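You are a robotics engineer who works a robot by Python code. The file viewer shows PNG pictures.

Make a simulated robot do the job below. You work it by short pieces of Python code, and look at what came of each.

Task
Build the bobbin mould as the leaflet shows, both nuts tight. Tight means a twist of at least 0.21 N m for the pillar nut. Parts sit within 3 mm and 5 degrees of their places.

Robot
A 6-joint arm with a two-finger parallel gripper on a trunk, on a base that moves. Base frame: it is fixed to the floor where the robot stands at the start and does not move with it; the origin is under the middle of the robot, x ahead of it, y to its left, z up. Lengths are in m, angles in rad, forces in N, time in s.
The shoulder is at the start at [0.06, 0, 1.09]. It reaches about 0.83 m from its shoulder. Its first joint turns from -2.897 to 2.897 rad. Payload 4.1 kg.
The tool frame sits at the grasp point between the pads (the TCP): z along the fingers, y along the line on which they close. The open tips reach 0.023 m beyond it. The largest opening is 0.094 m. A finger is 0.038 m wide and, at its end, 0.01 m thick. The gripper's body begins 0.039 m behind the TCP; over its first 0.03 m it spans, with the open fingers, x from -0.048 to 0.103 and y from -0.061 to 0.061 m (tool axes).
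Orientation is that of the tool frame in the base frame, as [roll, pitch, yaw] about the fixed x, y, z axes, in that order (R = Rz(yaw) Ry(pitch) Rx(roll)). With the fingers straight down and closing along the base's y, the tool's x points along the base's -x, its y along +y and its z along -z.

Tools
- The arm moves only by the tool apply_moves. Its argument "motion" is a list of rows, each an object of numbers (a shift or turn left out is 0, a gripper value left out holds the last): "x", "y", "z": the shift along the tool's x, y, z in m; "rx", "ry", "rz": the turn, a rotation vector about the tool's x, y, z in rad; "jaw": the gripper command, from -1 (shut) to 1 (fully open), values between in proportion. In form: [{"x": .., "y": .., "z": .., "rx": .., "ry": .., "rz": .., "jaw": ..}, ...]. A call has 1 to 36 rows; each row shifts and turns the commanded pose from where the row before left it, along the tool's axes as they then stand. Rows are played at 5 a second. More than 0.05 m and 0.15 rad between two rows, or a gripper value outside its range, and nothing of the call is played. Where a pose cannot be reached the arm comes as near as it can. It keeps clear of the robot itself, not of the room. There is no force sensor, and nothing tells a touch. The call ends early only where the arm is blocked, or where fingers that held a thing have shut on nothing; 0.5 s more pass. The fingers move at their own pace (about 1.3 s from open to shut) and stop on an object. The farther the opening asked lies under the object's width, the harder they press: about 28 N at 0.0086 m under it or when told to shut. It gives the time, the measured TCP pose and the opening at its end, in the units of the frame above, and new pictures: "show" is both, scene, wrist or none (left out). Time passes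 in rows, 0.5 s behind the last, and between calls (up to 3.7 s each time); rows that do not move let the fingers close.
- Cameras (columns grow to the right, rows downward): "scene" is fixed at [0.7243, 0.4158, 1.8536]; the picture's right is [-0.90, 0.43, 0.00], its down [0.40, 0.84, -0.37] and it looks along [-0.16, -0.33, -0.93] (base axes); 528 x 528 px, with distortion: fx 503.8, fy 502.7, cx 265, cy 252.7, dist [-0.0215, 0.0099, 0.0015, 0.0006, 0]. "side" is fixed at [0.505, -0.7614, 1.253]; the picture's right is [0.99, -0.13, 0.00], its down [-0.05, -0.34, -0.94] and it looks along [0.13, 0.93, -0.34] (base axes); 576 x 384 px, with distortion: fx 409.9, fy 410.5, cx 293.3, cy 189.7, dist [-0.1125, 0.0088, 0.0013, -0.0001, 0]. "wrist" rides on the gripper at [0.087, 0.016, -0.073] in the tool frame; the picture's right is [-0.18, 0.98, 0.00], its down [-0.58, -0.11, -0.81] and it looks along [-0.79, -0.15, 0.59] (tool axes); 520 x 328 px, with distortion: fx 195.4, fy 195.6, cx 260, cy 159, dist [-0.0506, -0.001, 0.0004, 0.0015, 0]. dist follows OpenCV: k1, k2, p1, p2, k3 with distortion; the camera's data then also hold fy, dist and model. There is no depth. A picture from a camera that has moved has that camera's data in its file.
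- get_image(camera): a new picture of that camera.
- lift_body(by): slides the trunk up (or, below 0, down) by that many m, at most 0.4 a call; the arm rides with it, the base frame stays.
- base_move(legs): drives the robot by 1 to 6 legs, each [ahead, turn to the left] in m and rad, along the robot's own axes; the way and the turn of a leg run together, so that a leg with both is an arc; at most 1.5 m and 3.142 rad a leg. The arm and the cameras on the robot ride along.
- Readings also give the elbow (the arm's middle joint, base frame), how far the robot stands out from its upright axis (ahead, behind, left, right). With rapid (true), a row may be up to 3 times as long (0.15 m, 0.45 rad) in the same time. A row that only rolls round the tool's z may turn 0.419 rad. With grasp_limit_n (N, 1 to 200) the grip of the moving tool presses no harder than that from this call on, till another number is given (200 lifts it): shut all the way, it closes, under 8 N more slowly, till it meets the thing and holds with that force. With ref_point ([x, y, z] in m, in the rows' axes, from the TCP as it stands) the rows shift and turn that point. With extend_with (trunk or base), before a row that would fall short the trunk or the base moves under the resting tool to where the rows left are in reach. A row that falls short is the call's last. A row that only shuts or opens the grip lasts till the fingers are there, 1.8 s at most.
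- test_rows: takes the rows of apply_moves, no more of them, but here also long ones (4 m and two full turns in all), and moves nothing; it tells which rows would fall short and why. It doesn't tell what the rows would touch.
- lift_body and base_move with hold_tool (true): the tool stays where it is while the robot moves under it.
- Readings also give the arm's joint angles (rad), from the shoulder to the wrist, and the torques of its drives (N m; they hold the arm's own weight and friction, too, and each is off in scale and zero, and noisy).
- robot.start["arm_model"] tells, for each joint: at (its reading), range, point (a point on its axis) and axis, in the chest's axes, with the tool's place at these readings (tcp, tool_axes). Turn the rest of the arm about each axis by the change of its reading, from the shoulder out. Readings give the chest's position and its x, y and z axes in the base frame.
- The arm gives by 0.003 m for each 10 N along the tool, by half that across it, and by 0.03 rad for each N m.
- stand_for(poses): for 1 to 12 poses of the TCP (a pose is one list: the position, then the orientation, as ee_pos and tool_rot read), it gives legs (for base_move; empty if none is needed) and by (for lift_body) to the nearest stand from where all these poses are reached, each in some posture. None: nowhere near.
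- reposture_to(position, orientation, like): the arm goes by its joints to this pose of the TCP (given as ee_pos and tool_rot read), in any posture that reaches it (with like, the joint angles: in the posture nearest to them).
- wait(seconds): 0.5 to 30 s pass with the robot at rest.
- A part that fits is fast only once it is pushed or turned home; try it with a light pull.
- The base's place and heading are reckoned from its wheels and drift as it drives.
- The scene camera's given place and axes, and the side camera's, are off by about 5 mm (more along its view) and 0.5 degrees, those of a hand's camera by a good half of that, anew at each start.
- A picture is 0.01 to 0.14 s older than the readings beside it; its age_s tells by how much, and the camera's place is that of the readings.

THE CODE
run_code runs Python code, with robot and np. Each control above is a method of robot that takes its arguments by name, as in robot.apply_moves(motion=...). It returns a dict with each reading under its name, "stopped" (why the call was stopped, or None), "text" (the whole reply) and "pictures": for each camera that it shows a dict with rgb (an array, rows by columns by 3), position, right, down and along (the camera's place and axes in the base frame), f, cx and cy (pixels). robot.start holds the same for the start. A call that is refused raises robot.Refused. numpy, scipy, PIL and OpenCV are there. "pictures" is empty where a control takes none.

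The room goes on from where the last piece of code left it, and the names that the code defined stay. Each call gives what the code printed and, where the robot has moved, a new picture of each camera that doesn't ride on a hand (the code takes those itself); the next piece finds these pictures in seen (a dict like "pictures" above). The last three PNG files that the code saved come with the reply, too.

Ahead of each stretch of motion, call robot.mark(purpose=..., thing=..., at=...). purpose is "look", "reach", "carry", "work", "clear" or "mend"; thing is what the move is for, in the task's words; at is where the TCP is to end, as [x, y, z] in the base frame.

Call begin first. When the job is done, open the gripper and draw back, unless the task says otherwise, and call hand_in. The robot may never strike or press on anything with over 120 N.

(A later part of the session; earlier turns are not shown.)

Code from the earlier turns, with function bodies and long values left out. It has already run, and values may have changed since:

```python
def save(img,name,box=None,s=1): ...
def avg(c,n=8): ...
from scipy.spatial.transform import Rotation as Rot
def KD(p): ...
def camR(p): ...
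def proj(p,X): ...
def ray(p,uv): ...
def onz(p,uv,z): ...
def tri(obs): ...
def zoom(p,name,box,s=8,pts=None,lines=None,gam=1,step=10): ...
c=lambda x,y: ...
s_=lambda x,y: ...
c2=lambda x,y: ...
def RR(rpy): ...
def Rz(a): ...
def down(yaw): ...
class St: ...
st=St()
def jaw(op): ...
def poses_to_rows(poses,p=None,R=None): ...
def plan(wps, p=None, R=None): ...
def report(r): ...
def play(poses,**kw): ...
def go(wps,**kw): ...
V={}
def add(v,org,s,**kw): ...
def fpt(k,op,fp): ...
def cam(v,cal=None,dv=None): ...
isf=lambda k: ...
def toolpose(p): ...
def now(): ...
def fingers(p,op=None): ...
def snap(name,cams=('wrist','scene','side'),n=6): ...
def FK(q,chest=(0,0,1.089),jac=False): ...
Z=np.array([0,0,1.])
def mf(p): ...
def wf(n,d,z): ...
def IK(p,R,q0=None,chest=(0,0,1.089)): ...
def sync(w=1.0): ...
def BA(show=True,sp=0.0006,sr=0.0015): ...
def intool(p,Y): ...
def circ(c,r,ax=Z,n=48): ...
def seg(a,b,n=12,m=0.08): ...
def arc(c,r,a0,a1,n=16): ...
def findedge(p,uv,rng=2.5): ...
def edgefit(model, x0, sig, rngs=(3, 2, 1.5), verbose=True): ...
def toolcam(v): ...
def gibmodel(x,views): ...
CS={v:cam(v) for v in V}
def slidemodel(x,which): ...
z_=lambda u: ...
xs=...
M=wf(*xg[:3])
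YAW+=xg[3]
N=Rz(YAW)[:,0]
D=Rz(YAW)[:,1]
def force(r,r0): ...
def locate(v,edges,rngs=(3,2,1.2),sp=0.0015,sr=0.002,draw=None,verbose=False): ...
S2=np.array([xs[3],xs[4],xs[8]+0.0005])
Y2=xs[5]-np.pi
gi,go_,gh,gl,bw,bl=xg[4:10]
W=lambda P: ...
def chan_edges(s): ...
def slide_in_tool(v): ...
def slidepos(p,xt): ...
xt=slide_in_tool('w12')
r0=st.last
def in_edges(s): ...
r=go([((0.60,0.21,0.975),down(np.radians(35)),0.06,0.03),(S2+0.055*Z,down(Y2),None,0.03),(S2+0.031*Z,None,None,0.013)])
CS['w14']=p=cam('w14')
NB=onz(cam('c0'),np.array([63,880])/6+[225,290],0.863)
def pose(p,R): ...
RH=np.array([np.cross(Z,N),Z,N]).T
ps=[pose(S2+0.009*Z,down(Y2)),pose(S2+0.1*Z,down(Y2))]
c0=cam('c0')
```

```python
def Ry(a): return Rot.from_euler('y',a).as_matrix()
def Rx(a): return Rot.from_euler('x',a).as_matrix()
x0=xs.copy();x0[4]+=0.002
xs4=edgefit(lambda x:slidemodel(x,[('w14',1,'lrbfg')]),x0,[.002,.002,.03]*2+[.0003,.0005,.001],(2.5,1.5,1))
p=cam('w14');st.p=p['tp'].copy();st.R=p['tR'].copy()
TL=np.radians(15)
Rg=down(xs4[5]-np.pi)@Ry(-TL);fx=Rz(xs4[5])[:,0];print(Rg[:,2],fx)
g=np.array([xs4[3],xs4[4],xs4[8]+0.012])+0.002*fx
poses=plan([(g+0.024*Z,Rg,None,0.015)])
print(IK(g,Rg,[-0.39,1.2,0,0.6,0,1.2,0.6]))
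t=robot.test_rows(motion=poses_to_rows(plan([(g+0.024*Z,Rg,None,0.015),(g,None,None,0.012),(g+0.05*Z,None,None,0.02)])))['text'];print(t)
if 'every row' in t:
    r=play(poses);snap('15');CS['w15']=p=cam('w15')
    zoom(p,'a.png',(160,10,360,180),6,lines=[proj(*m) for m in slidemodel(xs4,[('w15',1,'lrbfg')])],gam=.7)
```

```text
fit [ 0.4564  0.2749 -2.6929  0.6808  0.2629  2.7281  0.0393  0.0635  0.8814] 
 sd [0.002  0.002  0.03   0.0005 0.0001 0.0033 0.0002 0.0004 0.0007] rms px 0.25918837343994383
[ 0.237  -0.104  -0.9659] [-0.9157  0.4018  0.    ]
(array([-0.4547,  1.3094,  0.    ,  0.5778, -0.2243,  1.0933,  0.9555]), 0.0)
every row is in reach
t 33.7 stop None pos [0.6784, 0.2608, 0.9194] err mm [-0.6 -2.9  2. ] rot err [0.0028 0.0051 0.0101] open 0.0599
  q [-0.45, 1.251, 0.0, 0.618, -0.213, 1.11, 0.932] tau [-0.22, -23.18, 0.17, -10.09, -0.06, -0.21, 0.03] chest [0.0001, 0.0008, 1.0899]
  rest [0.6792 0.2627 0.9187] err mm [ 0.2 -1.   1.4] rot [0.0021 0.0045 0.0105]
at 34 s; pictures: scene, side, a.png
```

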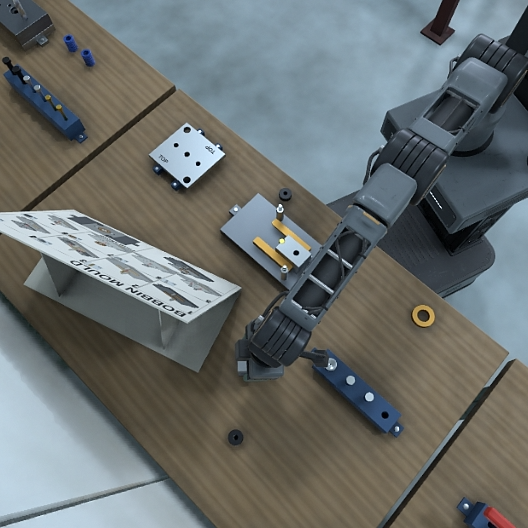

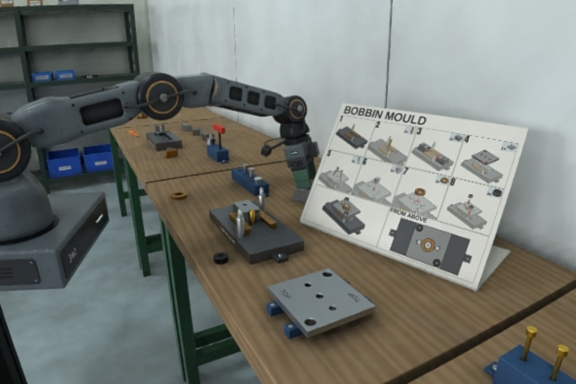

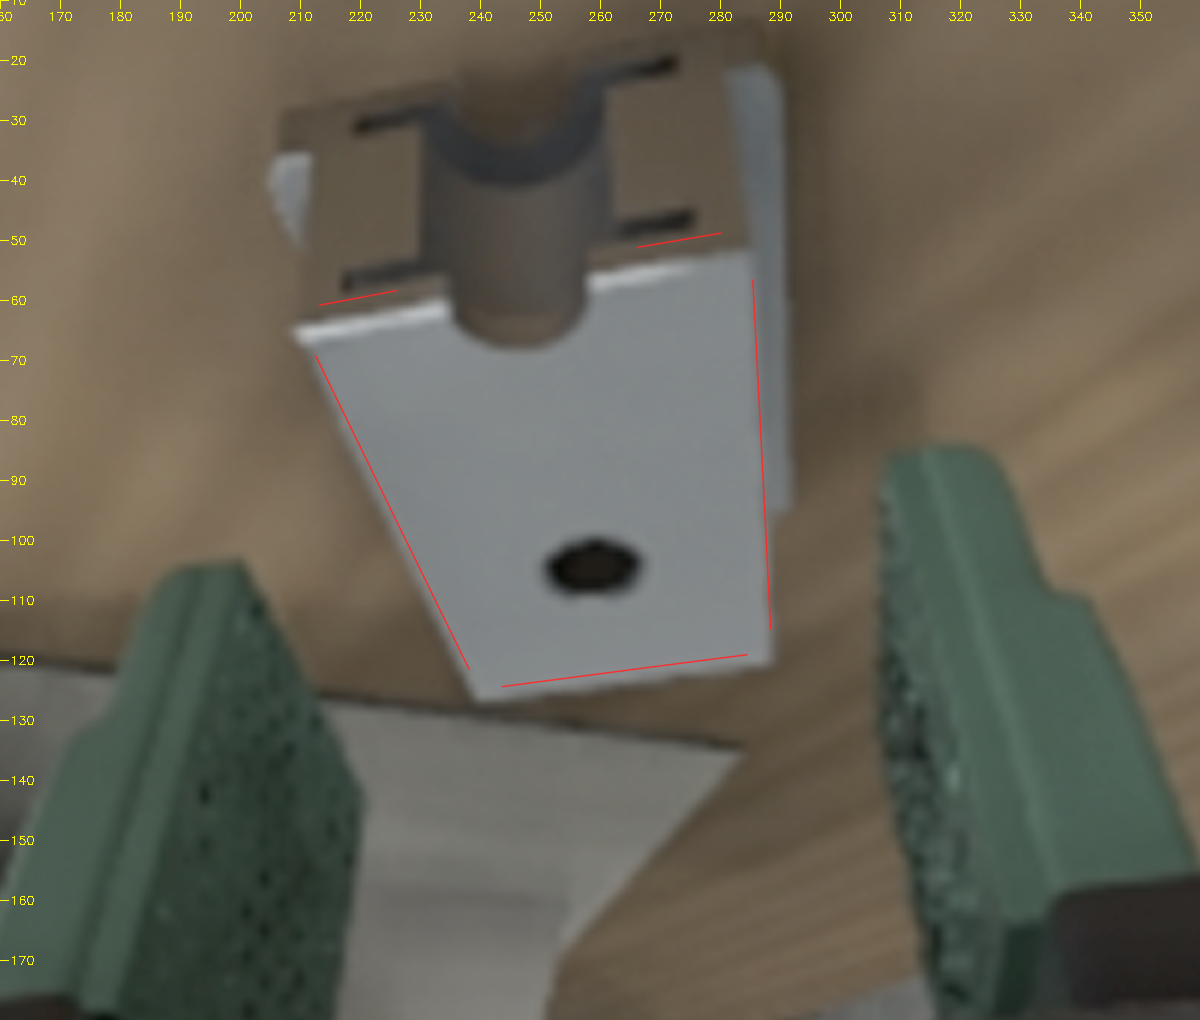

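```python
x0=xs4.copy();x0[6:9]=[0.0396,0.0641,0.883]
xs5=edgefit(lambda x:slidemodel(x,[('w15',1,'lrbfg')]),x0,[.002,.002,.03]*2+[.0002,.0002,.001],(2.5,1.5,1))
p=cam('w15');st.p=p['tp'].copy();st.R=p['tR'].copy()
Rg=down(xs5[5]-np.pi)@Ry(-TL);fx=Rz(xs5[5])[:,0]
g=np.array([xs5[3],xs5[4],xs5[8]+0.012])+0.002*fx
poses=plan([(g,Rg,None,0.012)]);poses+=[(g,Rg,None),(g,Rg,0.0)]
r=play(poses);snap('16')
def slide_tilt(v):
    q=toolcam(v);T=Ry(-TL)
    q['position']=T@q['position'];q['right'],q['down'],q['along']=(T@camR(q)).T;CS['t']=q
    return edgefit(lambda x:slidemodel(x,[('t',0,'lrbfg')]),[-0.002,-0.0003,0,0,0,0,0.0397,0.0641,0.012],[.002,.002,.02]*2+[.0002,.0002,.001],(4,2,1))
xt=slide_tilt('w16')
assert abs(r['opening']-0.04)<0.002 and xt[8]>0.0105
RS2=down(YAW-np.pi/2)@Ry(-TL)
robot.mark(purpose='carry',thing='second slide',at=list(wf(0,-0.086,0.044)))
r=go([(g+0.014*Z,None,None,0.014),(g+0.05*Z-0.012*N,None,None,0.02),((0.585,0.19,0.995),down(-0.55)@Ry(-TL),None,0.035),(wf(0,-0.02,0.115),RS2,None,0.04),(wf(0,-0.085,0.08),None,None,0.03),(wf(0,-0.09,0.05),None,None,0.012)])
snap('17');xt=slide_tilt('w17')
zoom(V['w17'],'b.png',(130,0,370,190),6,gam=.7)
```

```text
fit [ 0.4564  0.2749 -2.6929  0.6819  0.2621  2.726   0.0397  0.064   0.8824] 
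 sd [0.002  0.002  0.03   0.0003 0.0002 0.0026 0.0002 0.0002 0.0003] rms px 0.24833842996420438
t 36.0 stop None pos [0.6784, 0.2618, 0.8922] err mm [-1.7 -1.1 -2.2] rot err [ 0.0011 -0.0062 -0.004 ] open 0.0398
  q [-0.452, 1.292, 0.0, 0.618, -0.23, 1.066, 0.967] tau [-0.08, -23.2, 0.34, -8.86, -0.23, -0.44, 0.05] chest [0.0001, 0.0007, 1.0899]
  rest [0.679  0.2611 0.8936] err mm [-1.1 -1.8 -0.7] rot [-0.0009 -0.0063 -0.0049]
fit [-0.0027  0.     -0.0041 -0.     -0.     -0.      0.0398  0.0641  0.0119] 
 sd [0.0003 0.0001 0.0028 0.002  0.002  0.02   0.0002 0.0002 0.0002] rms px 0.28462428135584456
t 40.0 stop None pos [0.5558, -0.0131, 0.9213] err mm [-2.3 -0.1 -2.1] rot err [ 0.0038 -0.0023 -0.0054] open 0.0398
  q [-0.061, 0.668, 0.0, 1.716, -0.384, 0.714, 1.557] tau [-0.02, -20.27, 0.34, -10.2, -0.26, 0.03, 0.05] chest [0.0005, 0.0007, 1.0898]
  rest [ 0.5559 -0.0127  0.9235] err mm [-2.2  0.3  0. ] rot [ 0.0019 -0.0013 -0.0059]
fit [-0.0024  0.     -0.0001 -0.      0.      0.      0.0396  0.0642  0.0117] 
 sd [0.0004 0.0001 0.0035 0.002  0.002  0.02   0.0002 0.0002 0.0002] rms px 0.24733849818624976
at 40 s; pictures: scene, side, b.png
```

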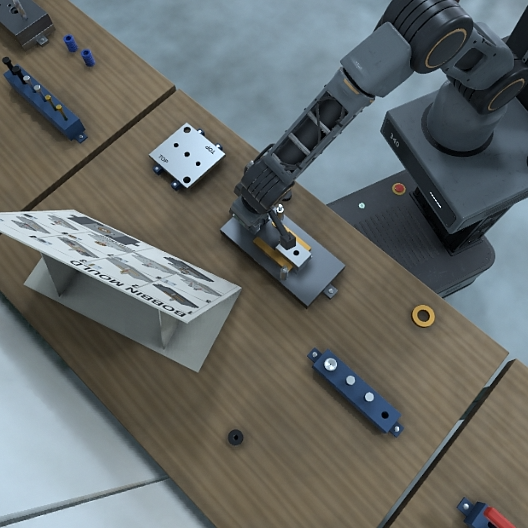

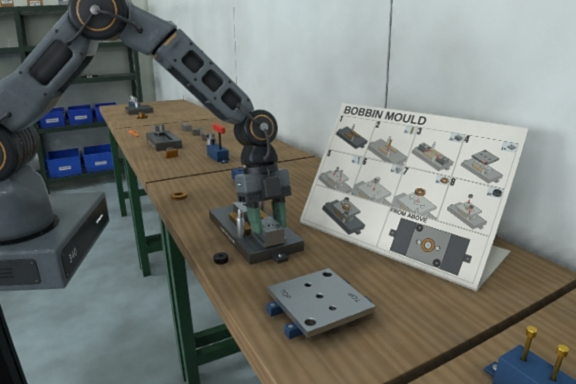

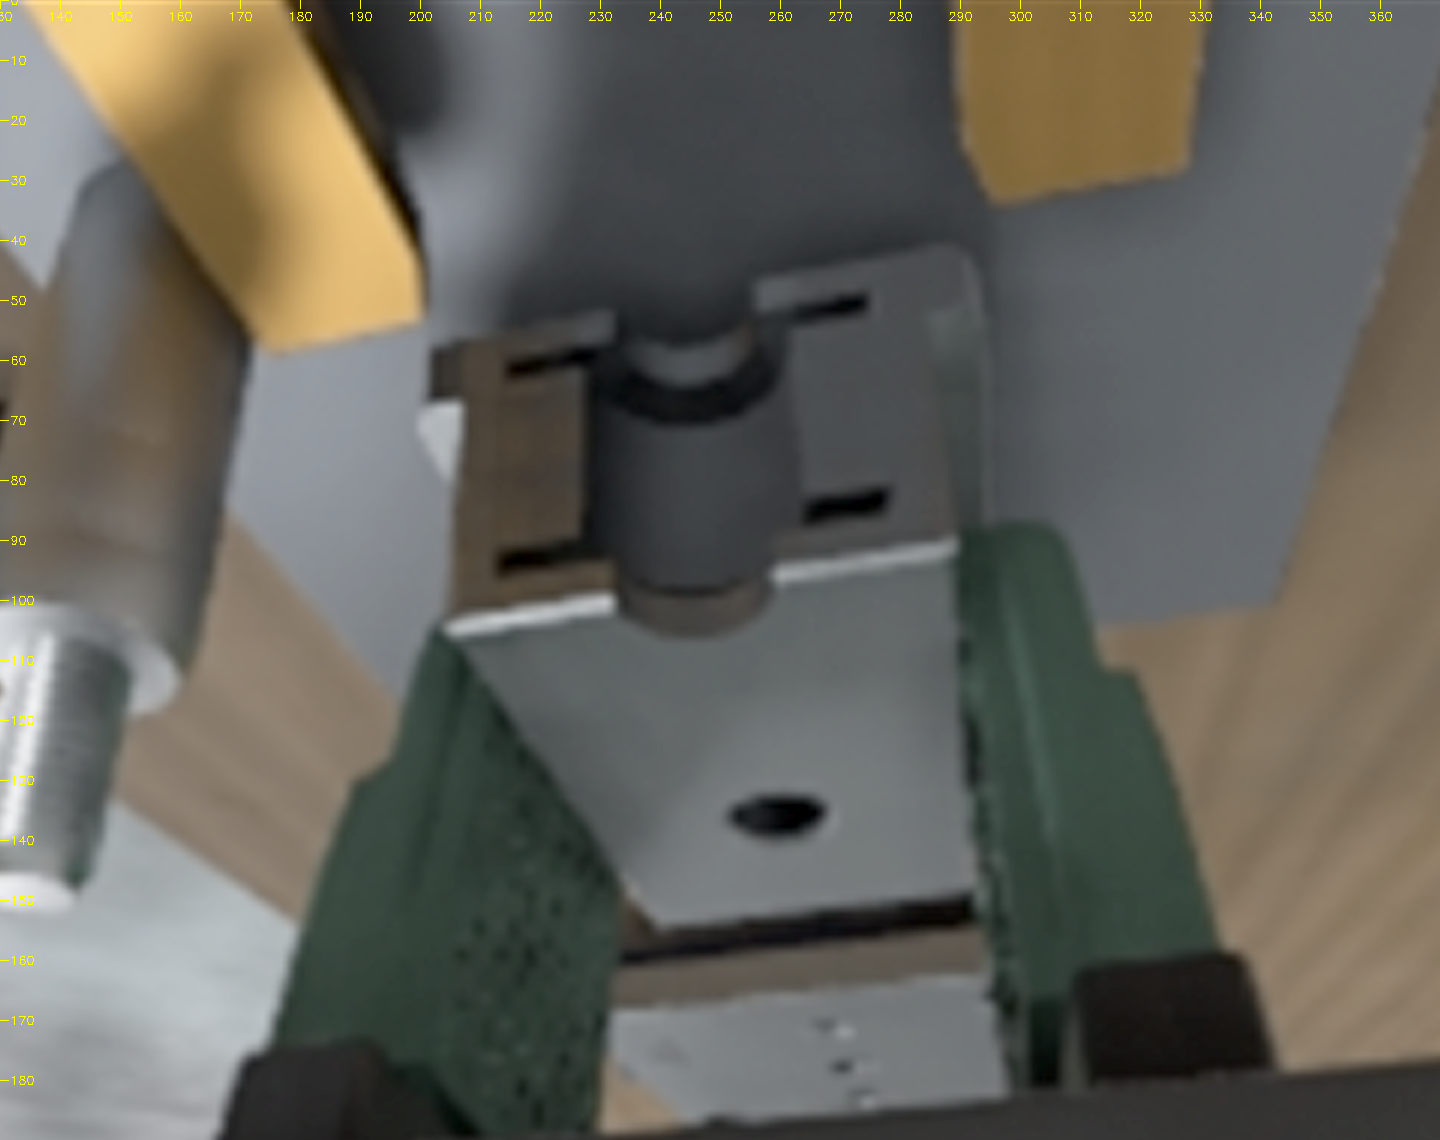

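```python
def untilt(p):
    q=dict(p);q['tR']=p['tR']@Ry(TL);return q
p=locate('w17',chan_edges(-1),rngs=(4,2,1.2),draw='a.png');slidepos(untilt(p),xt)
print(Rot.from_matrix(Rz(YAW).T@p['tR']@RS2.T@Rz(YAW)).as_rotvec())
```

```text
located w17 dv [-1.6 -0.3 -1.6  0.7 -0.7  1.9] tcp in mould [ -3.58 -88.62  48.43]
front bottom [ -3.33 -58.94   4.83]
back bottom [  -3.57 -122.94    4.72]
[ 0.0017 -0.0027 -0.0039]
at 40 s; pictures: a.png
```

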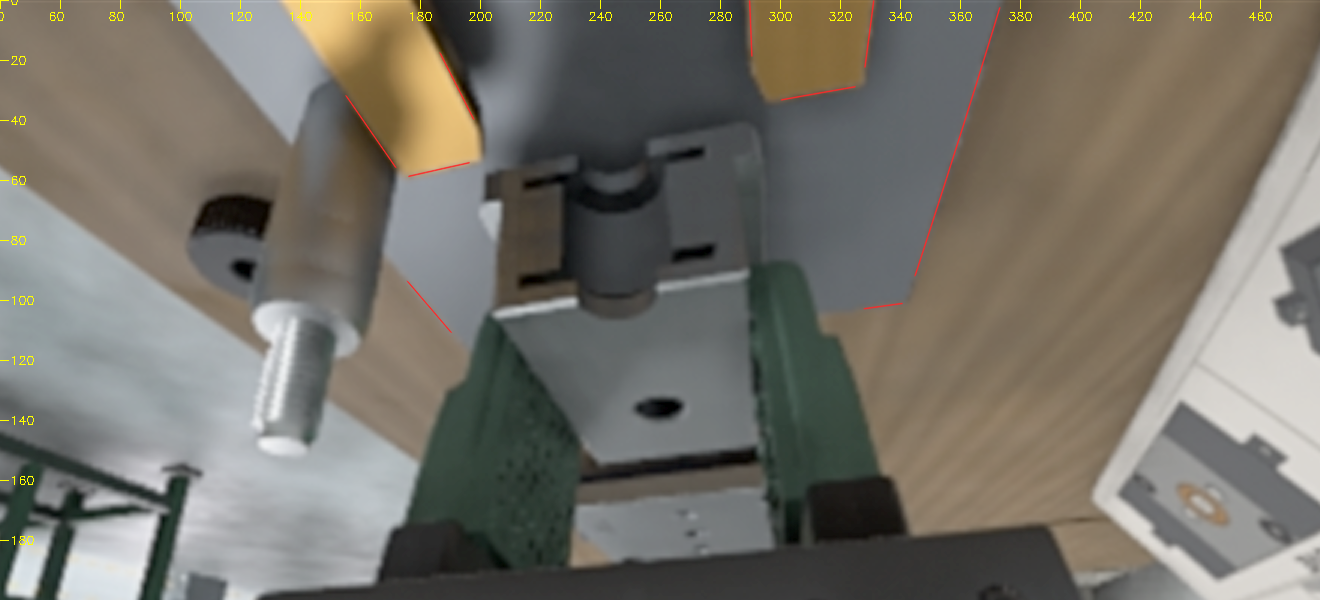

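```python
st.p=p['tp'].copy();r0=st.last
r=go([(wf(-0.0001,-0.084,0.0437),Rz(0.0038)@st.R,None,0.004),(wf(-0.0001,-0.0815,0.0425),None,None,0.004)]);force(r,r0)
snap('18');p=locate('w18',chan_edges(-1),rngs=(4,2,1.2),draw='a.png');xt=slide_tilt('w18');slidepos(untilt(p),xt)
u=untilt(p);fr=mf(u['tp']+u['tR']@np.array([0.032+xt[0],xt[1],xt[8]+0.032]))
if abs(fr[0])<0.001 and abs(fr[2])<0.0008:
    r0=st.last;a=st.p-fr[0]*N*0.7;L=-fr[1]+0.0004
    robot.mark(purpose='work',thing='second slide',at=list(a+L*D))
    r=go([(a+0.010*D,None,None,0.005),(a+0.046*D,None,None,0.009),(a+L*D,None,None,0.004)]);force(r,r0)
    snap('19');zoom(V['w19'],'b.png',(130,0,370,190),6,gam=.7)
```

```text
t 40.9 stop None pos [0.5574, -0.0057, 0.9181] err mm [ 2.4 -0.6  2.2] rot err [-0.0027 -0.0047 -0.0062] open 0.0398
  q [-0.079, 0.682, 0.0, 1.71, -0.396, 0.71, 1.585] tau [-0.6, -17.61, 0.25, -7.91, 0.21, 0.29, -0.02] chest [0.0003, 0.0006, 1.0899]
  push (n,d,z) N [-1.6  2.2 -5.1] dtau [-0.58  2.66 -0.09  2.29  0.47  0.26 -0.07]
  rest [ 0.557  -0.0059  0.9179] err mm [ 2.  -0.8  1.9] rot [-0.0035 -0.0047 -0.0075]
  located w18 dv [-1.6  0.1 -0.7 -0.2  4.3 -3.9] tcp in mould [  0.01 -82.34  43.69]
fit [-0.0023  0.     -0.0015 -0.      0.      0.      0.0396  0.0642  0.0116] 
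 sd [0.0003 0.0001 0.0034 0.002  0.002  0.02   0.0002 0.0002 0.0002] rms px 0.23327580751361335
front bottom [  0.2  -52.76   0.02]
back bottom [  -0.19 -116.76    0.26]
t 43.0 stop None pos [0.5385, 0.0443, 0.9177] err mm [ 2.7 -0.2  1.8] rot err [ 0.0007 -0.0024 -0.0064] open 0.0398
  q [-0.185, 0.653, 0.0, 1.763, -0.398, 0.717, 1.696] tau [-1.22, -16.55, 0.51, -6.58, 0.02, -0.06, 0.15] chest [0.0002, 0.0004, 1.0899]
  push (n,d,z) N [ 1.4 -0.1 -4.6] dtau [-0.62  1.06  0.26  1.33 -0.19 -0.35  0.17]
  rest [0.5382 0.0437 0.916 ] err mm [ 2.4 -0.8  0.1] rot [ 0.0011 -0.0007 -0.0081]
at 43 s; pictures: scene, side, a.png, b.png
```

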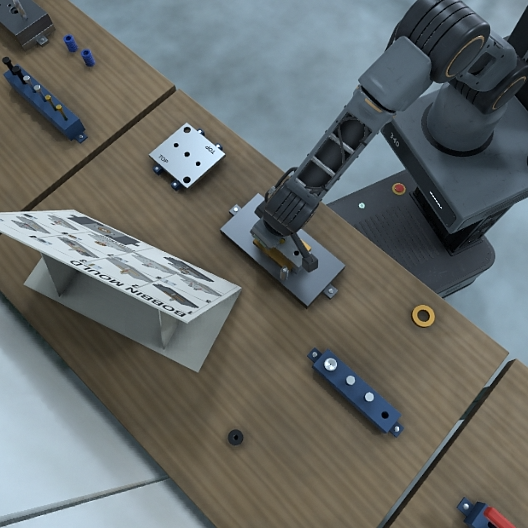

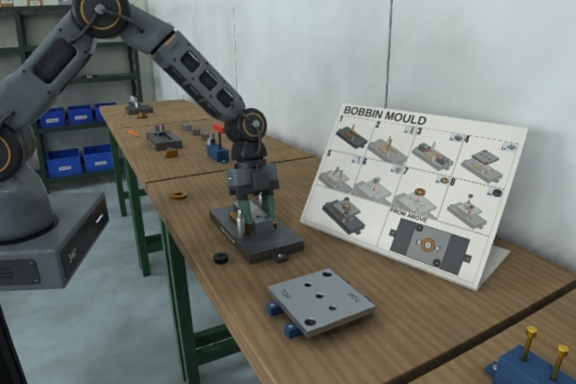

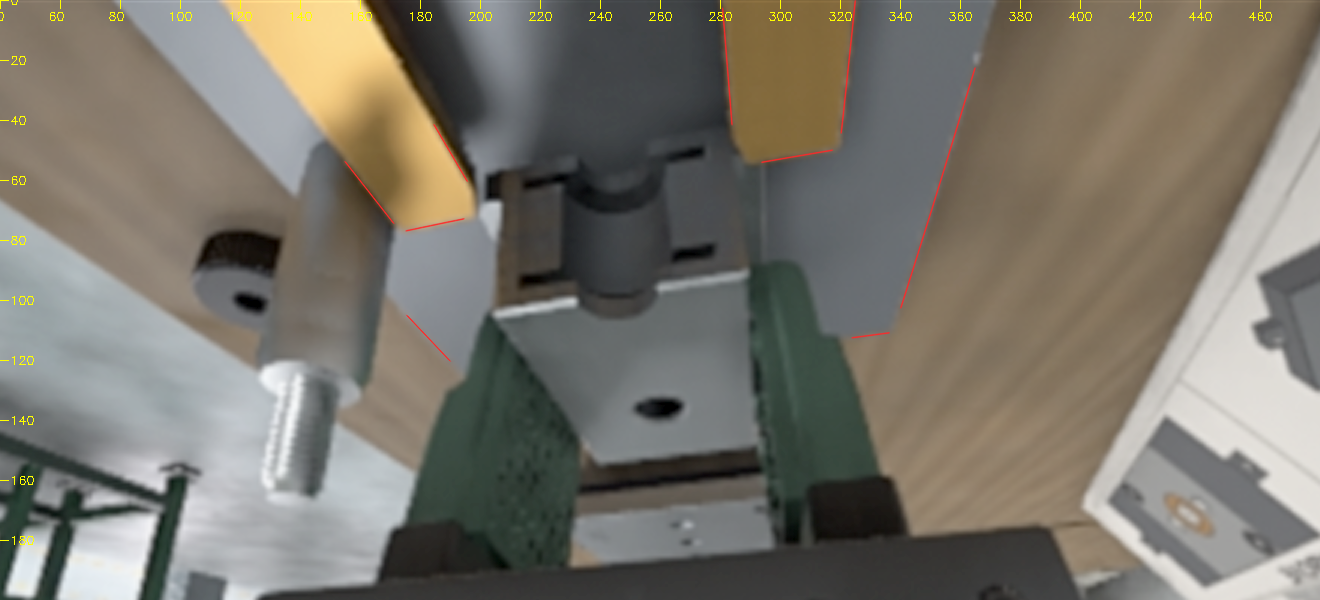

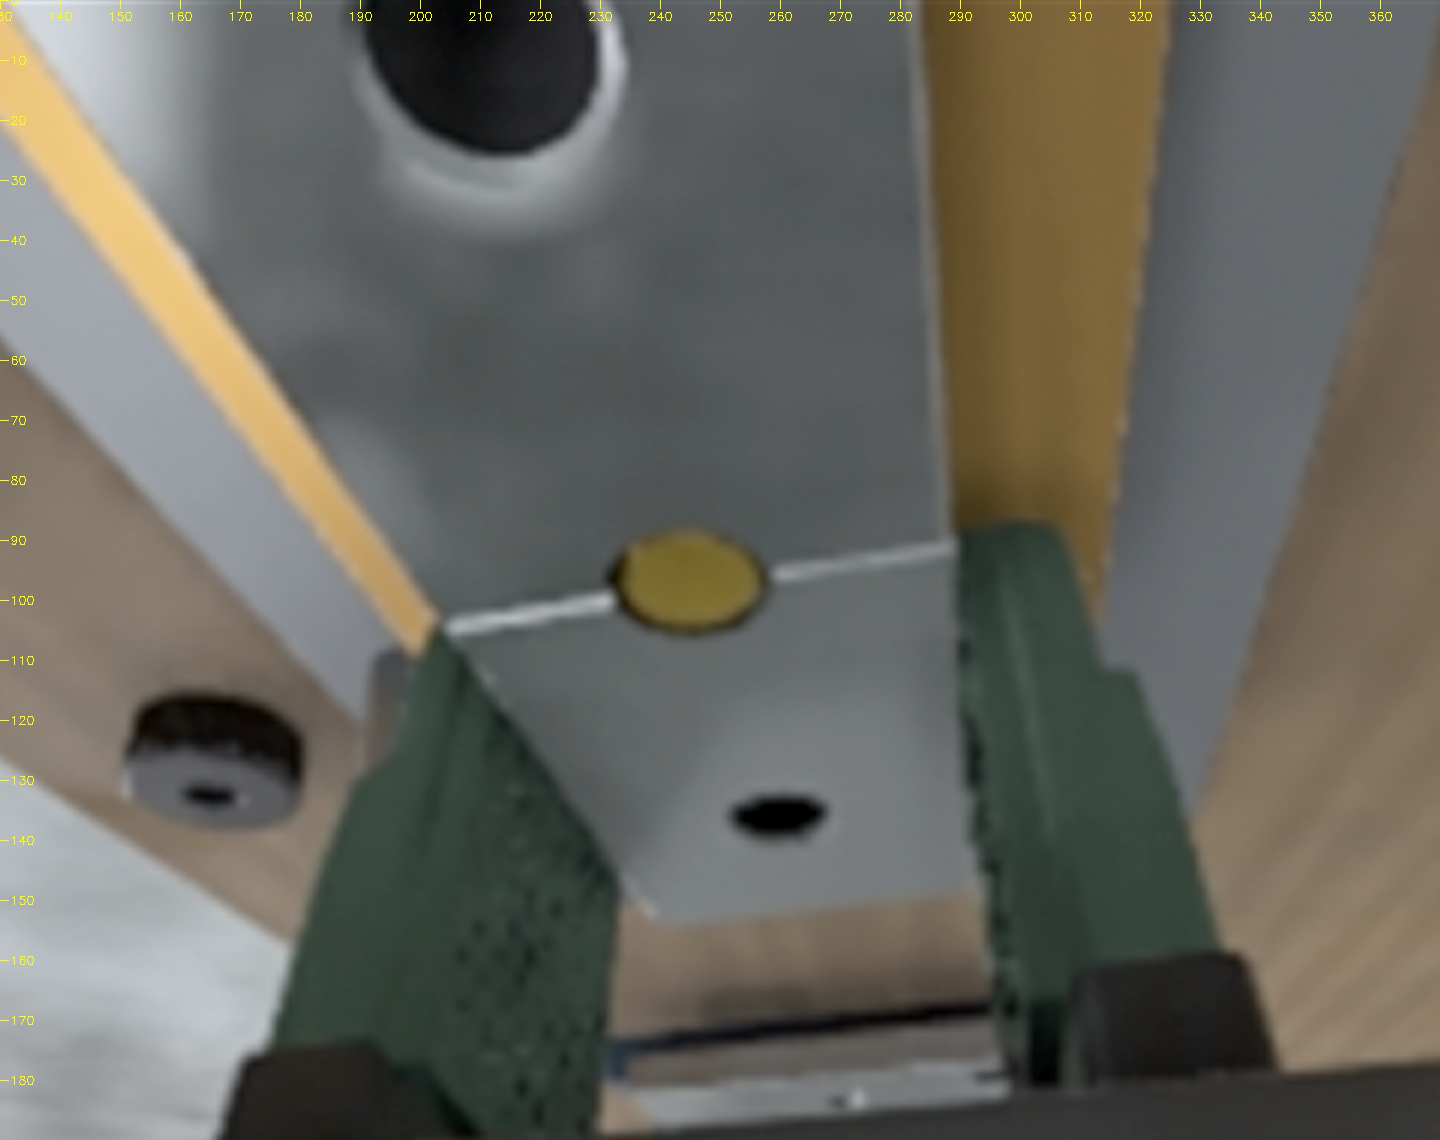

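```python
c0=cam('c0');s0=cam('s0');w0=cam('w0')
cz=lambda u:np.array(u)/10+[140,110];sz=lambda u:np.array(u)/9+[255,258];wz=lambda u:np.array(u)/7+[110,70]
for nm,o in [('scr1',[(c0,cz((594,209))),(s0,sz((316,609))),(w0,wz((636,181)))]),('scr2',[(c0,cz((775,356))),(s0,sz((153,417))),(w0,wz((778,92)))])]:
    Y,e=tri(o);print(nm,mf(Y)*1e3,e)
for u in [(314,725),(143,522),(262,672),(103,478)]: print('riser foot',mf(onz(s0,sz(u),0.851))*1e3)
for u in [(316,634),(259,591),(146,441),(100,403)]: print('riser top',mf(onz(s0,sz(u),0.867))*1e3)
for u in [(166,578),(345,737)]: print('far screws',mf(onz(c0,cz(u),0.868))*1e3)
print('edge',[mf(onz(c0,u,0.851))*1e3 for u in [c2(358,179),c2(1017,707)]],mf(onz(w0,wz((228,205)),0.851))*1e3)
def platemodel(x,views):
    n0,d0,z0,ya,rn,rd,pw,pl=x[:8];R=Rz(YAW+ya)@Rot.from_rotvec([rn,rd,0]).as_matrix()
    T=lambda P:np.array(P)@R.T+wf(n0,d0,z0);out=[]
    E={'n':seg((-pw,-pl,0),(-pw,pl,0),24),'f':seg((pw,-pl,0),(pw,pl,0),24),'r':seg((-pw,-pl,0),(pw,-pl,0),24),'l':seg((-pw,pl,0),(pw,pl,0),24),
       'a':seg((-pw,-pl,0),(-pw,-.035,0),8),'b':seg((-pw,.025,0),(-pw,pl,0),8)}
    for v,es in views: out+=[(cam(v),T(E[e])) for e in es]
    return out
xp=edgefit(lambda x:platemodel(x,[('c19','nfrl'),('s19','flr'),('w0','frl')]),[-0.02,-0.31,0.004,0,0,0,0.06,0.064],[.002,.002,.002,.02,1e-4,1e-4,.001,.001],(2,1.5,1))
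q=toolcam('w0')
def onplane(p,u,ax,val):
    d=ray(p,u);return p['position']+d*(val-p['position'][ax])/d[ax]
for nm,u,xx in [('thick R',np.array((725,905))/6+[285,0],0.018),('tip R',np.array((517,620))/6+[285,0],0.018),('pad R',np.array((533,955))/6+[285,0],0.019),('carrier R',np.array((767,908))/6+[285,0],0.02),('body R',c2(830,478),0.026),('body L',c2(215,497),0.026),('body R2',c2(885,630),0.028),('body L2',c2(170,640),0.028)]: print(nm,onplane(q,u,0,xx)*1e3)
zoom(V['s17'],'a.png',(215,130,315,260),8,gam=.6,pts=proj(cam('s17'),[V['w17']['tp']+V['w17']['tR']@np.array([-0.027,sy*0.052,z]) for sy in(-1,1) for z in (-0.039,-0.085)]))
```

```text
scr1 [ -87.2688 -339.0701   -6.9353] [array([0.2, 0.1]), array([ 0.2, -0.1]), array([-0.2,  0. ])]
scr2 [ -87.6343 -279.7557   -6.9771] [array([ 0., -0.]), array([0.1, 0. ]), array([ 0., -0.])]
riser foot [ -92.5519 -347.1832  -22.4478]
riser foot [ -93.5376 -286.6883  -22.4478]
riser foot [ -93.8278 -331.6629  -22.4478]
riser foot [ -94.2533 -272.0573  -22.4478]
riser top [ -90.8928 -345.0592   -6.4478]
riser top [ -93.8464 -331.1351   -6.4478]
riser top [ -92.1456 -285.9801   -6.4478]
riser top [ -94.3544 -272.2013   -6.4478]
far screws [  48.6782 -338.2093   -5.4478]
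far screws [  49.051  -278.3039   -5.4478]
edge [array([-144.1623, -474.8358,  -22.4478]), array([-146.0035,  478.5051,  -22.4478])] [-148.5635 -474.4971  -22.4478]
fit [-0.0196 -0.3097  0.0043  0.0005  0.      0.      0.0597  0.064 ] 
 sd [0.0001 0.0001 0.0001 0.0018 0.0001 0.0001 0.0001 0.0001] rms px 0.14415334724902437
thick R [ 18.      61.2576 -25.6867]
tip R [18.     57.9583  3.4642]
pad R [ 19.      48.0526 -28.608 ]
carrier R [ 20.      62.1764 -27.6185]
body R [ 26.      46.6962 -59.1044]
body L [ 26.     -46.4343 -58.0881]
body R2 [ 28.      45.2815 -75.5401]
body L2 [ 28.     -43.2974 -77.8447]
at 43 s; pictures: a.png
```

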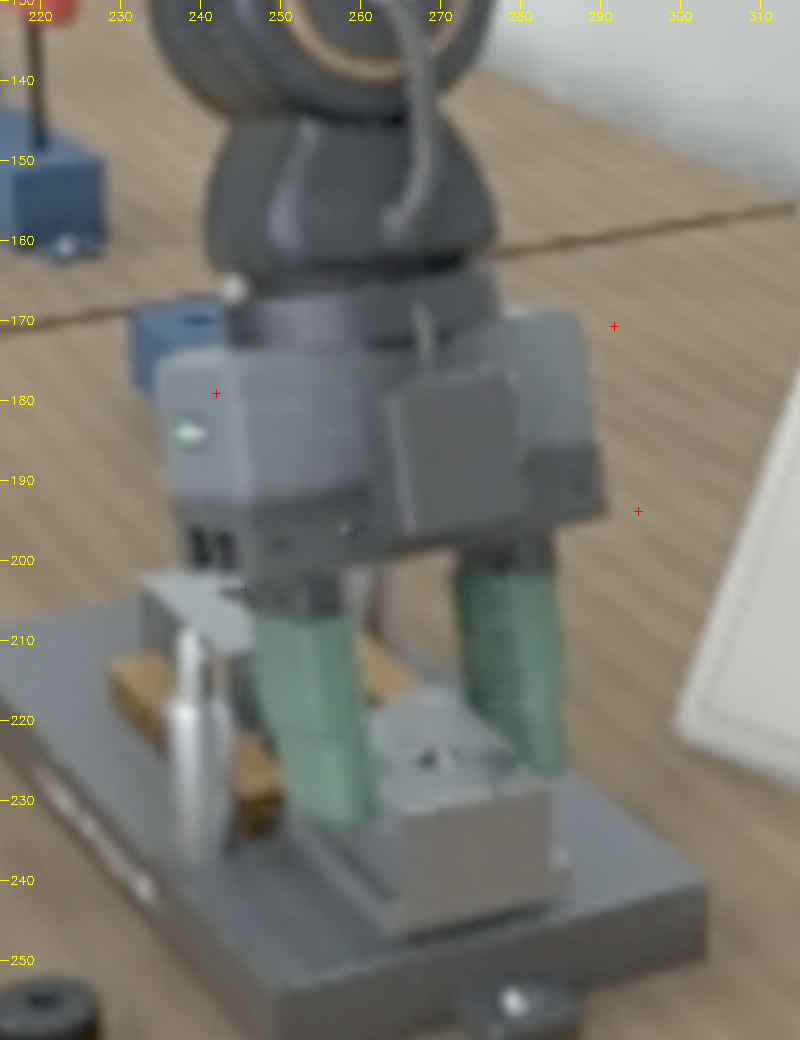

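```python
st.p=wf(0,-0.0295,0.043)
robot.mark(purpose='clear',thing='second slide',at=list(wf(-0.02,-0.07,0.13)))
r=play([(st.p,st.R,0.046)]+plan([(wf(0,-0.0295,0.061),None,None,0.018),(wf(0,-0.032,0.10),None,None,0.04),(wf(-0.015,-0.065,0.125),None,0.072,0.045)]))
snap('20')
RH=np.array([np.cross(-Z,N),-Z,N]).T
def tiltD(a): return Rot.from_rotvec(D*a).as_matrix()
RP=tiltD(np.radians(2.5))@RH;print(RP[:,2])
pp=wf(-0.135,-0.3097,0.05)
q1,e=IK(pp,RP,[0.8,1.1,0,1.7,-1.2,-1.4,-1.3]);q0=np.array(r['joint angles']);print(q1,e)
for t in np.linspace(0,1,11):
    a,B=FK(q0+(q1-q0)*t);pts=a+np.array([[sx*.02,sy*.05,.023] for sx in(-1,1) for sy in(-1,1)]+[[.103,.016,-.06]]+[[sx*.03,sy*.048,-.04] for sx in(-1,1) for sy in(-1,1)])@B.T
    print(round(t,1),np.round(mf(a)*1e3),'low',round((pts[:,2].min()-M[2])*1e3),'leaflet',round(((pts[:,:2]-[0.639,0.109])@[0.785,0.62]).max(),3))
zoom(V['c20'],'a.png',(240,195,330,290),10)
```

```text
t 45.0 stop None pos [0.5361, 0.0076, 0.9971] err mm [ 0.9  2.6 -1.3] rot err [ 0.0007 -0.0024 -0.0064] open 0.0719
  q [-0.108, 0.48, 0.0, 1.766, -0.339, 0.855, 1.536] tau [-0.56, -15.68, 0.29, -7.64, -0.15, -0.03, 0.02] chest [-0.0, 0.0006, 1.0899]
  rest [0.5355 0.0076 0.9965] err mm [ 0.3  2.6 -1.9] rot [ 0.0013 -0.0022 -0.0095]
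[ 0.9331  0.3571 -0.0436]
[ 0.8572  0.9834  0.      1.7865 -1.2599 -1.4057 -1.2175] 0.0
0.0 [-14. -63. 123.] low 95 leaflet -0.087
0.1 [   2. -117.  104.] low 73 leaflet -0.094
0.2 [  10. -166.   88.] low 56 leaflet -0.095
0.3 [  13. -209.   76.] low 44 leaflet -0.104
0.4 [   9. -245.   65.] low 27 leaflet -0.122
0.5 [  -0. -274.   56.] low 11 leaflet -0.146
0.6 [ -16. -294.   49.] low -2 leaflet -0.175
0.7 [ -37. -307.   45.] low -11 leaflet -0.207
0.8 [ -64. -313.   44.] low -15 leaflet -0.233
0.9 [ -97. -314.   45.] low -12 leaflet -0.264
1.0 [-135. -310.   50.] low -1 leaflet -0.304
at 45 s; pictures: scene, side, a.png
```

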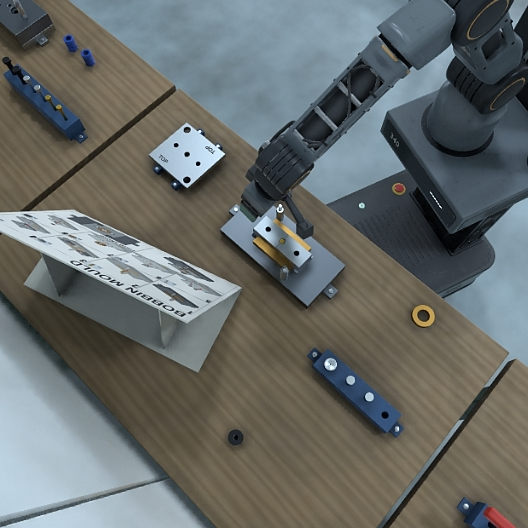

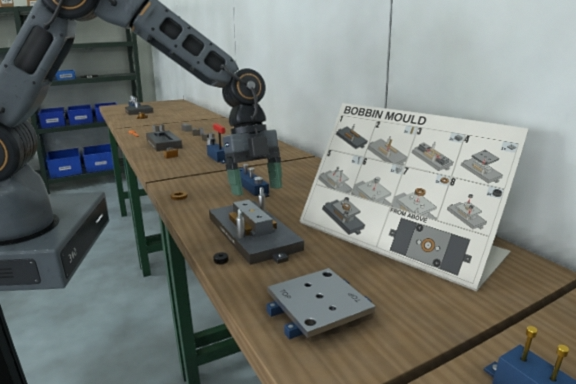

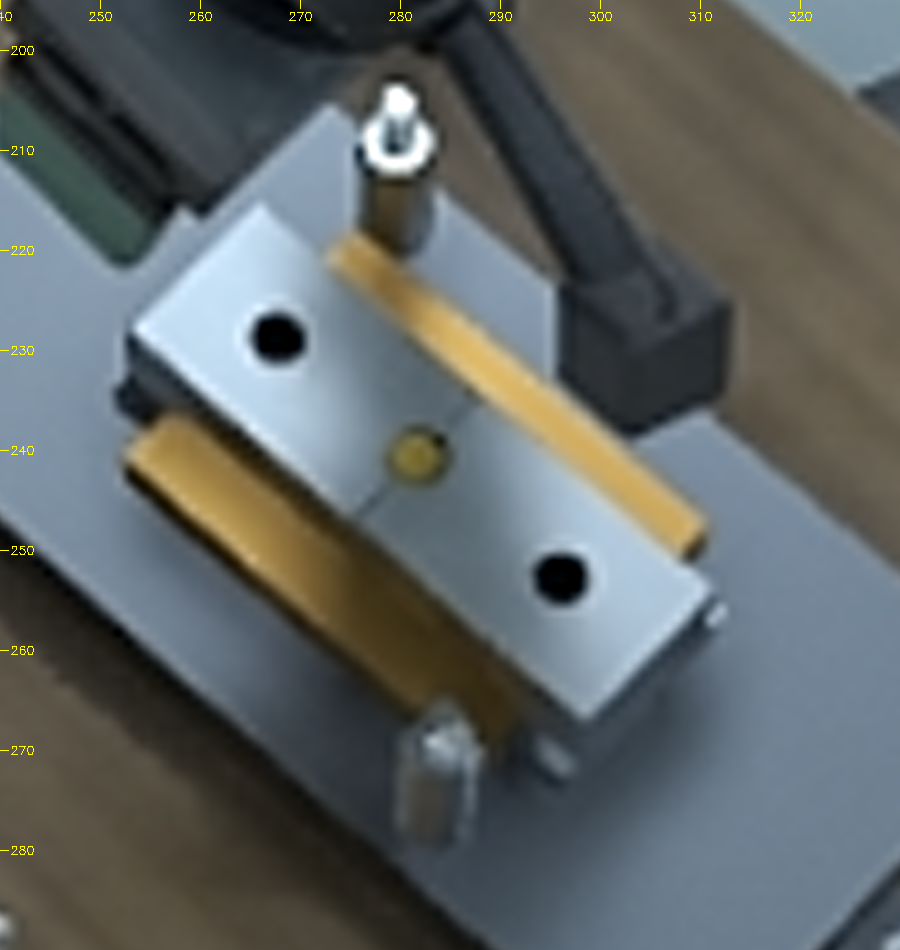

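```python
c20=cam('c20')
def fitcirc(p,c,r,a0=0,a1=345,sig=(.002,.002,.001),rngs=(1.5,1,1),n=24):
    x=edgefit(lambda x:[(p,W(arc((x[0],x[1],c[2]),x[2],a0,a1,n)))],[c[0],c[1],r],sig,rngs,False);return np.round(x*1e3,2)
print('slide holes',fitcirc(c20,(0,.04,.032),.0055),fitcirc(c20,(0,-.04,.032),.0055))
for c_,r_ in [((0,0),.0065),((0,.036),.0055),((0,-.036),.0055),((-.046,-.048),.0085),((.046,.048),.0085)]:
    print('plate hole',fitcirc(c20,(xp[0]+c_[0],xp[1]+c_[1],xp[2]),r_)-[xp[0]*1e3,xp[1]*1e3,0])
pp=wf(-0.15,-0.3097,0.115)
q1,e=IK(pp,RP,[0.8,1.1,0,1.7,-1.2,-1.4,-1.3]);lows=[]
for t in np.linspace(0,1,21):
    a,B=FK(q0+(q1-q0)*t);pts=a+np.array([[sx*.02,sy*.05,.023] for sx in(-1,1) for sy in(-1,1)]+[[.103,.016,-.06]]+[[sx*.03,sy*.048,-.04] for sx in(-1,1) for sy in(-1,1)])@B.T
    lows.append(round((pts[:,2].min()-M[2])*1e3))
print(q1,lows)
assert min(lows)>30
robot.mark(purpose='reach',thing='top plate',at=list(wf(-0.066,-0.3097,0.03)))
r=robot.reposture_to(position=list(map(float,pp)),orientation=pose(pp,RP)[3:],like=list(map(float,q1)))
st.p,st.R=pp.copy(),RP.copy();report(r);print(r['text']);snap('21')
```

```text
slide holes [-0.14 39.37  5.35] [  0.01 -38.98   5.46]
plate hole [-0.3014  0.2166  6.02  ]
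plate hole [ 0.1886 36.3966  5.05  ]
plate hole [ -0.0814 -36.2234   5.21  ]
plate hole [-45.9014 -47.5634   8.26  ]
plate hole [45.8886 48.0666  8.06  ]
[ 0.8899  0.7961  0.      1.8831 -1.3056 -1.3926 -1.1254] [95, 86, 79, 73, 70, 68, 66, 61, 56, 52, 48, 44, 42, 40, 39, 39, 41, 44, 49, 56, 64]
t 48.6 stop None pos [0.4965, -0.2694, 0.9889] err mm [-0.   2.4  0.5] rot err [-0.0024  0.0008  0.0003] open 0.0719
  q [0.89, 0.798, 0.0, 1.883, -1.307, -1.391, -1.131] tau [-0.55, -17.33, 0.34, -5.22, 0.6, -0.95, -0.01] chest [0.0001, 0.0006, 1.0899]
t: 48.6
ee_pos: [0.4965, -0.2694, 0.9889]
tool_rot: [-1.616, -0.002, -1.205]
opening: 0.0719
joint angles: [0.89, 0.798, 0.0, 1.883, -1.307, -1.391, -1.131]
joint torques: [-0.55, -17.33, 0.34, -5.22, 0.6, -0.95, -0.01]
elbow: [0.217, -0.1933, 1.2822]
trunk travel left (down, up): [-0.52, 0.07]
robot x, y, heading: [0.0001, 0.0019, -0.004]
stands out: [0.526, 0.255, 0.276, 0.408]
chest position: [0.0001, 0.0006, 1.0899]
chest axes: [[1.0, 0.0, 0.0], [0.0, 1.0, 0.0], [0.0, 0.0, 1.0]]
  rest [ 0.4948 -0.2721  0.9877] err mm [-1.7 -0.3 -0.7] rot [-0.0043  0.0007  0.0006]
at 49 s; pictures: scene, side
```

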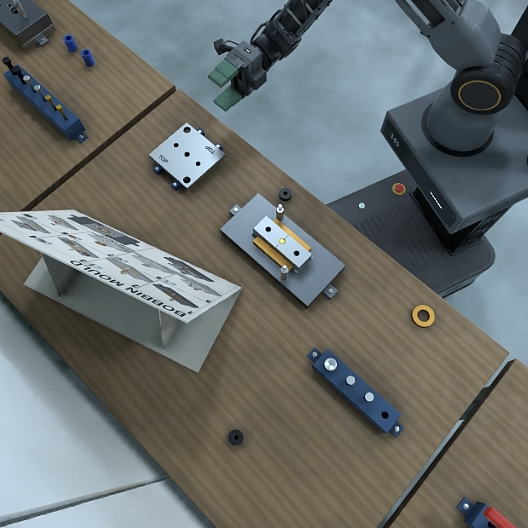

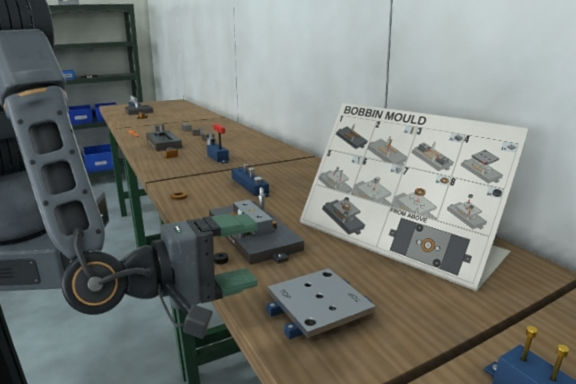

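```python
sync()
r=go([(wf(-0.132,-0.3097,0.05),RP,None,0.03),(wf(-0.122,-0.3097,0.034),None,None,0.009)]);snap('22')
p=cam('w22')
def platebox(x,th=0.010):
    n0,d0,z0,ya,rn,rd,pw,pl=x[:8];R=Rz(YAW+ya)@Rot.from_rotvec([rn,rd,0]).as_matrix();L=[]
    for z in (0,-th):
        cs=[(-pw,-pl,z),(pw,-pl,z),(pw,pl,z),(-pw,pl,z)]
        L+=[seg(cs[i-1],cs[i],12,0)@R.T+wf(n0,d0,z0) for i in range(4)]
    return L
im=zoom(p,None,(130,0,400,200),5,gam=.6,lines=[proj(p,l) for l in platebox(xp)]);save(np.rot90(im,-1).copy(),'a.png')
p=cam('s22');zoom(p,'b.png',(170,250,340,384),7,gam=.6,lines=[proj(p,l) for l in platebox(xp)]+fingers(p,0.074))
p=cam('c22');zoom(p,'c.png',(160,70,280,190),8,gam=.7,lines=fingers(p,0.074))
```

```text
t 50.1 stop None pos [0.5252, -0.2615, 0.9075] err mm [2.5 0.3 0.1] rot err [ 0.0047 -0.004   0.0003] open 0.0719
  q [0.827, 1.038, 0.0, 1.738, -1.23, -1.401, -1.223] tau [-0.09, -19.15, 0.24, -4.5, 0.51, -1.13, -0.03] chest [0.0003, 0.0006, 1.0899]
  rest [ 0.5245 -0.2617  0.9064] err mm [ 1.9  0.1 -1. ] rot [ 0.0046 -0.0032  0.0024]
at 50 s; pictures: scene, side, a.png, b.png, c.png
```

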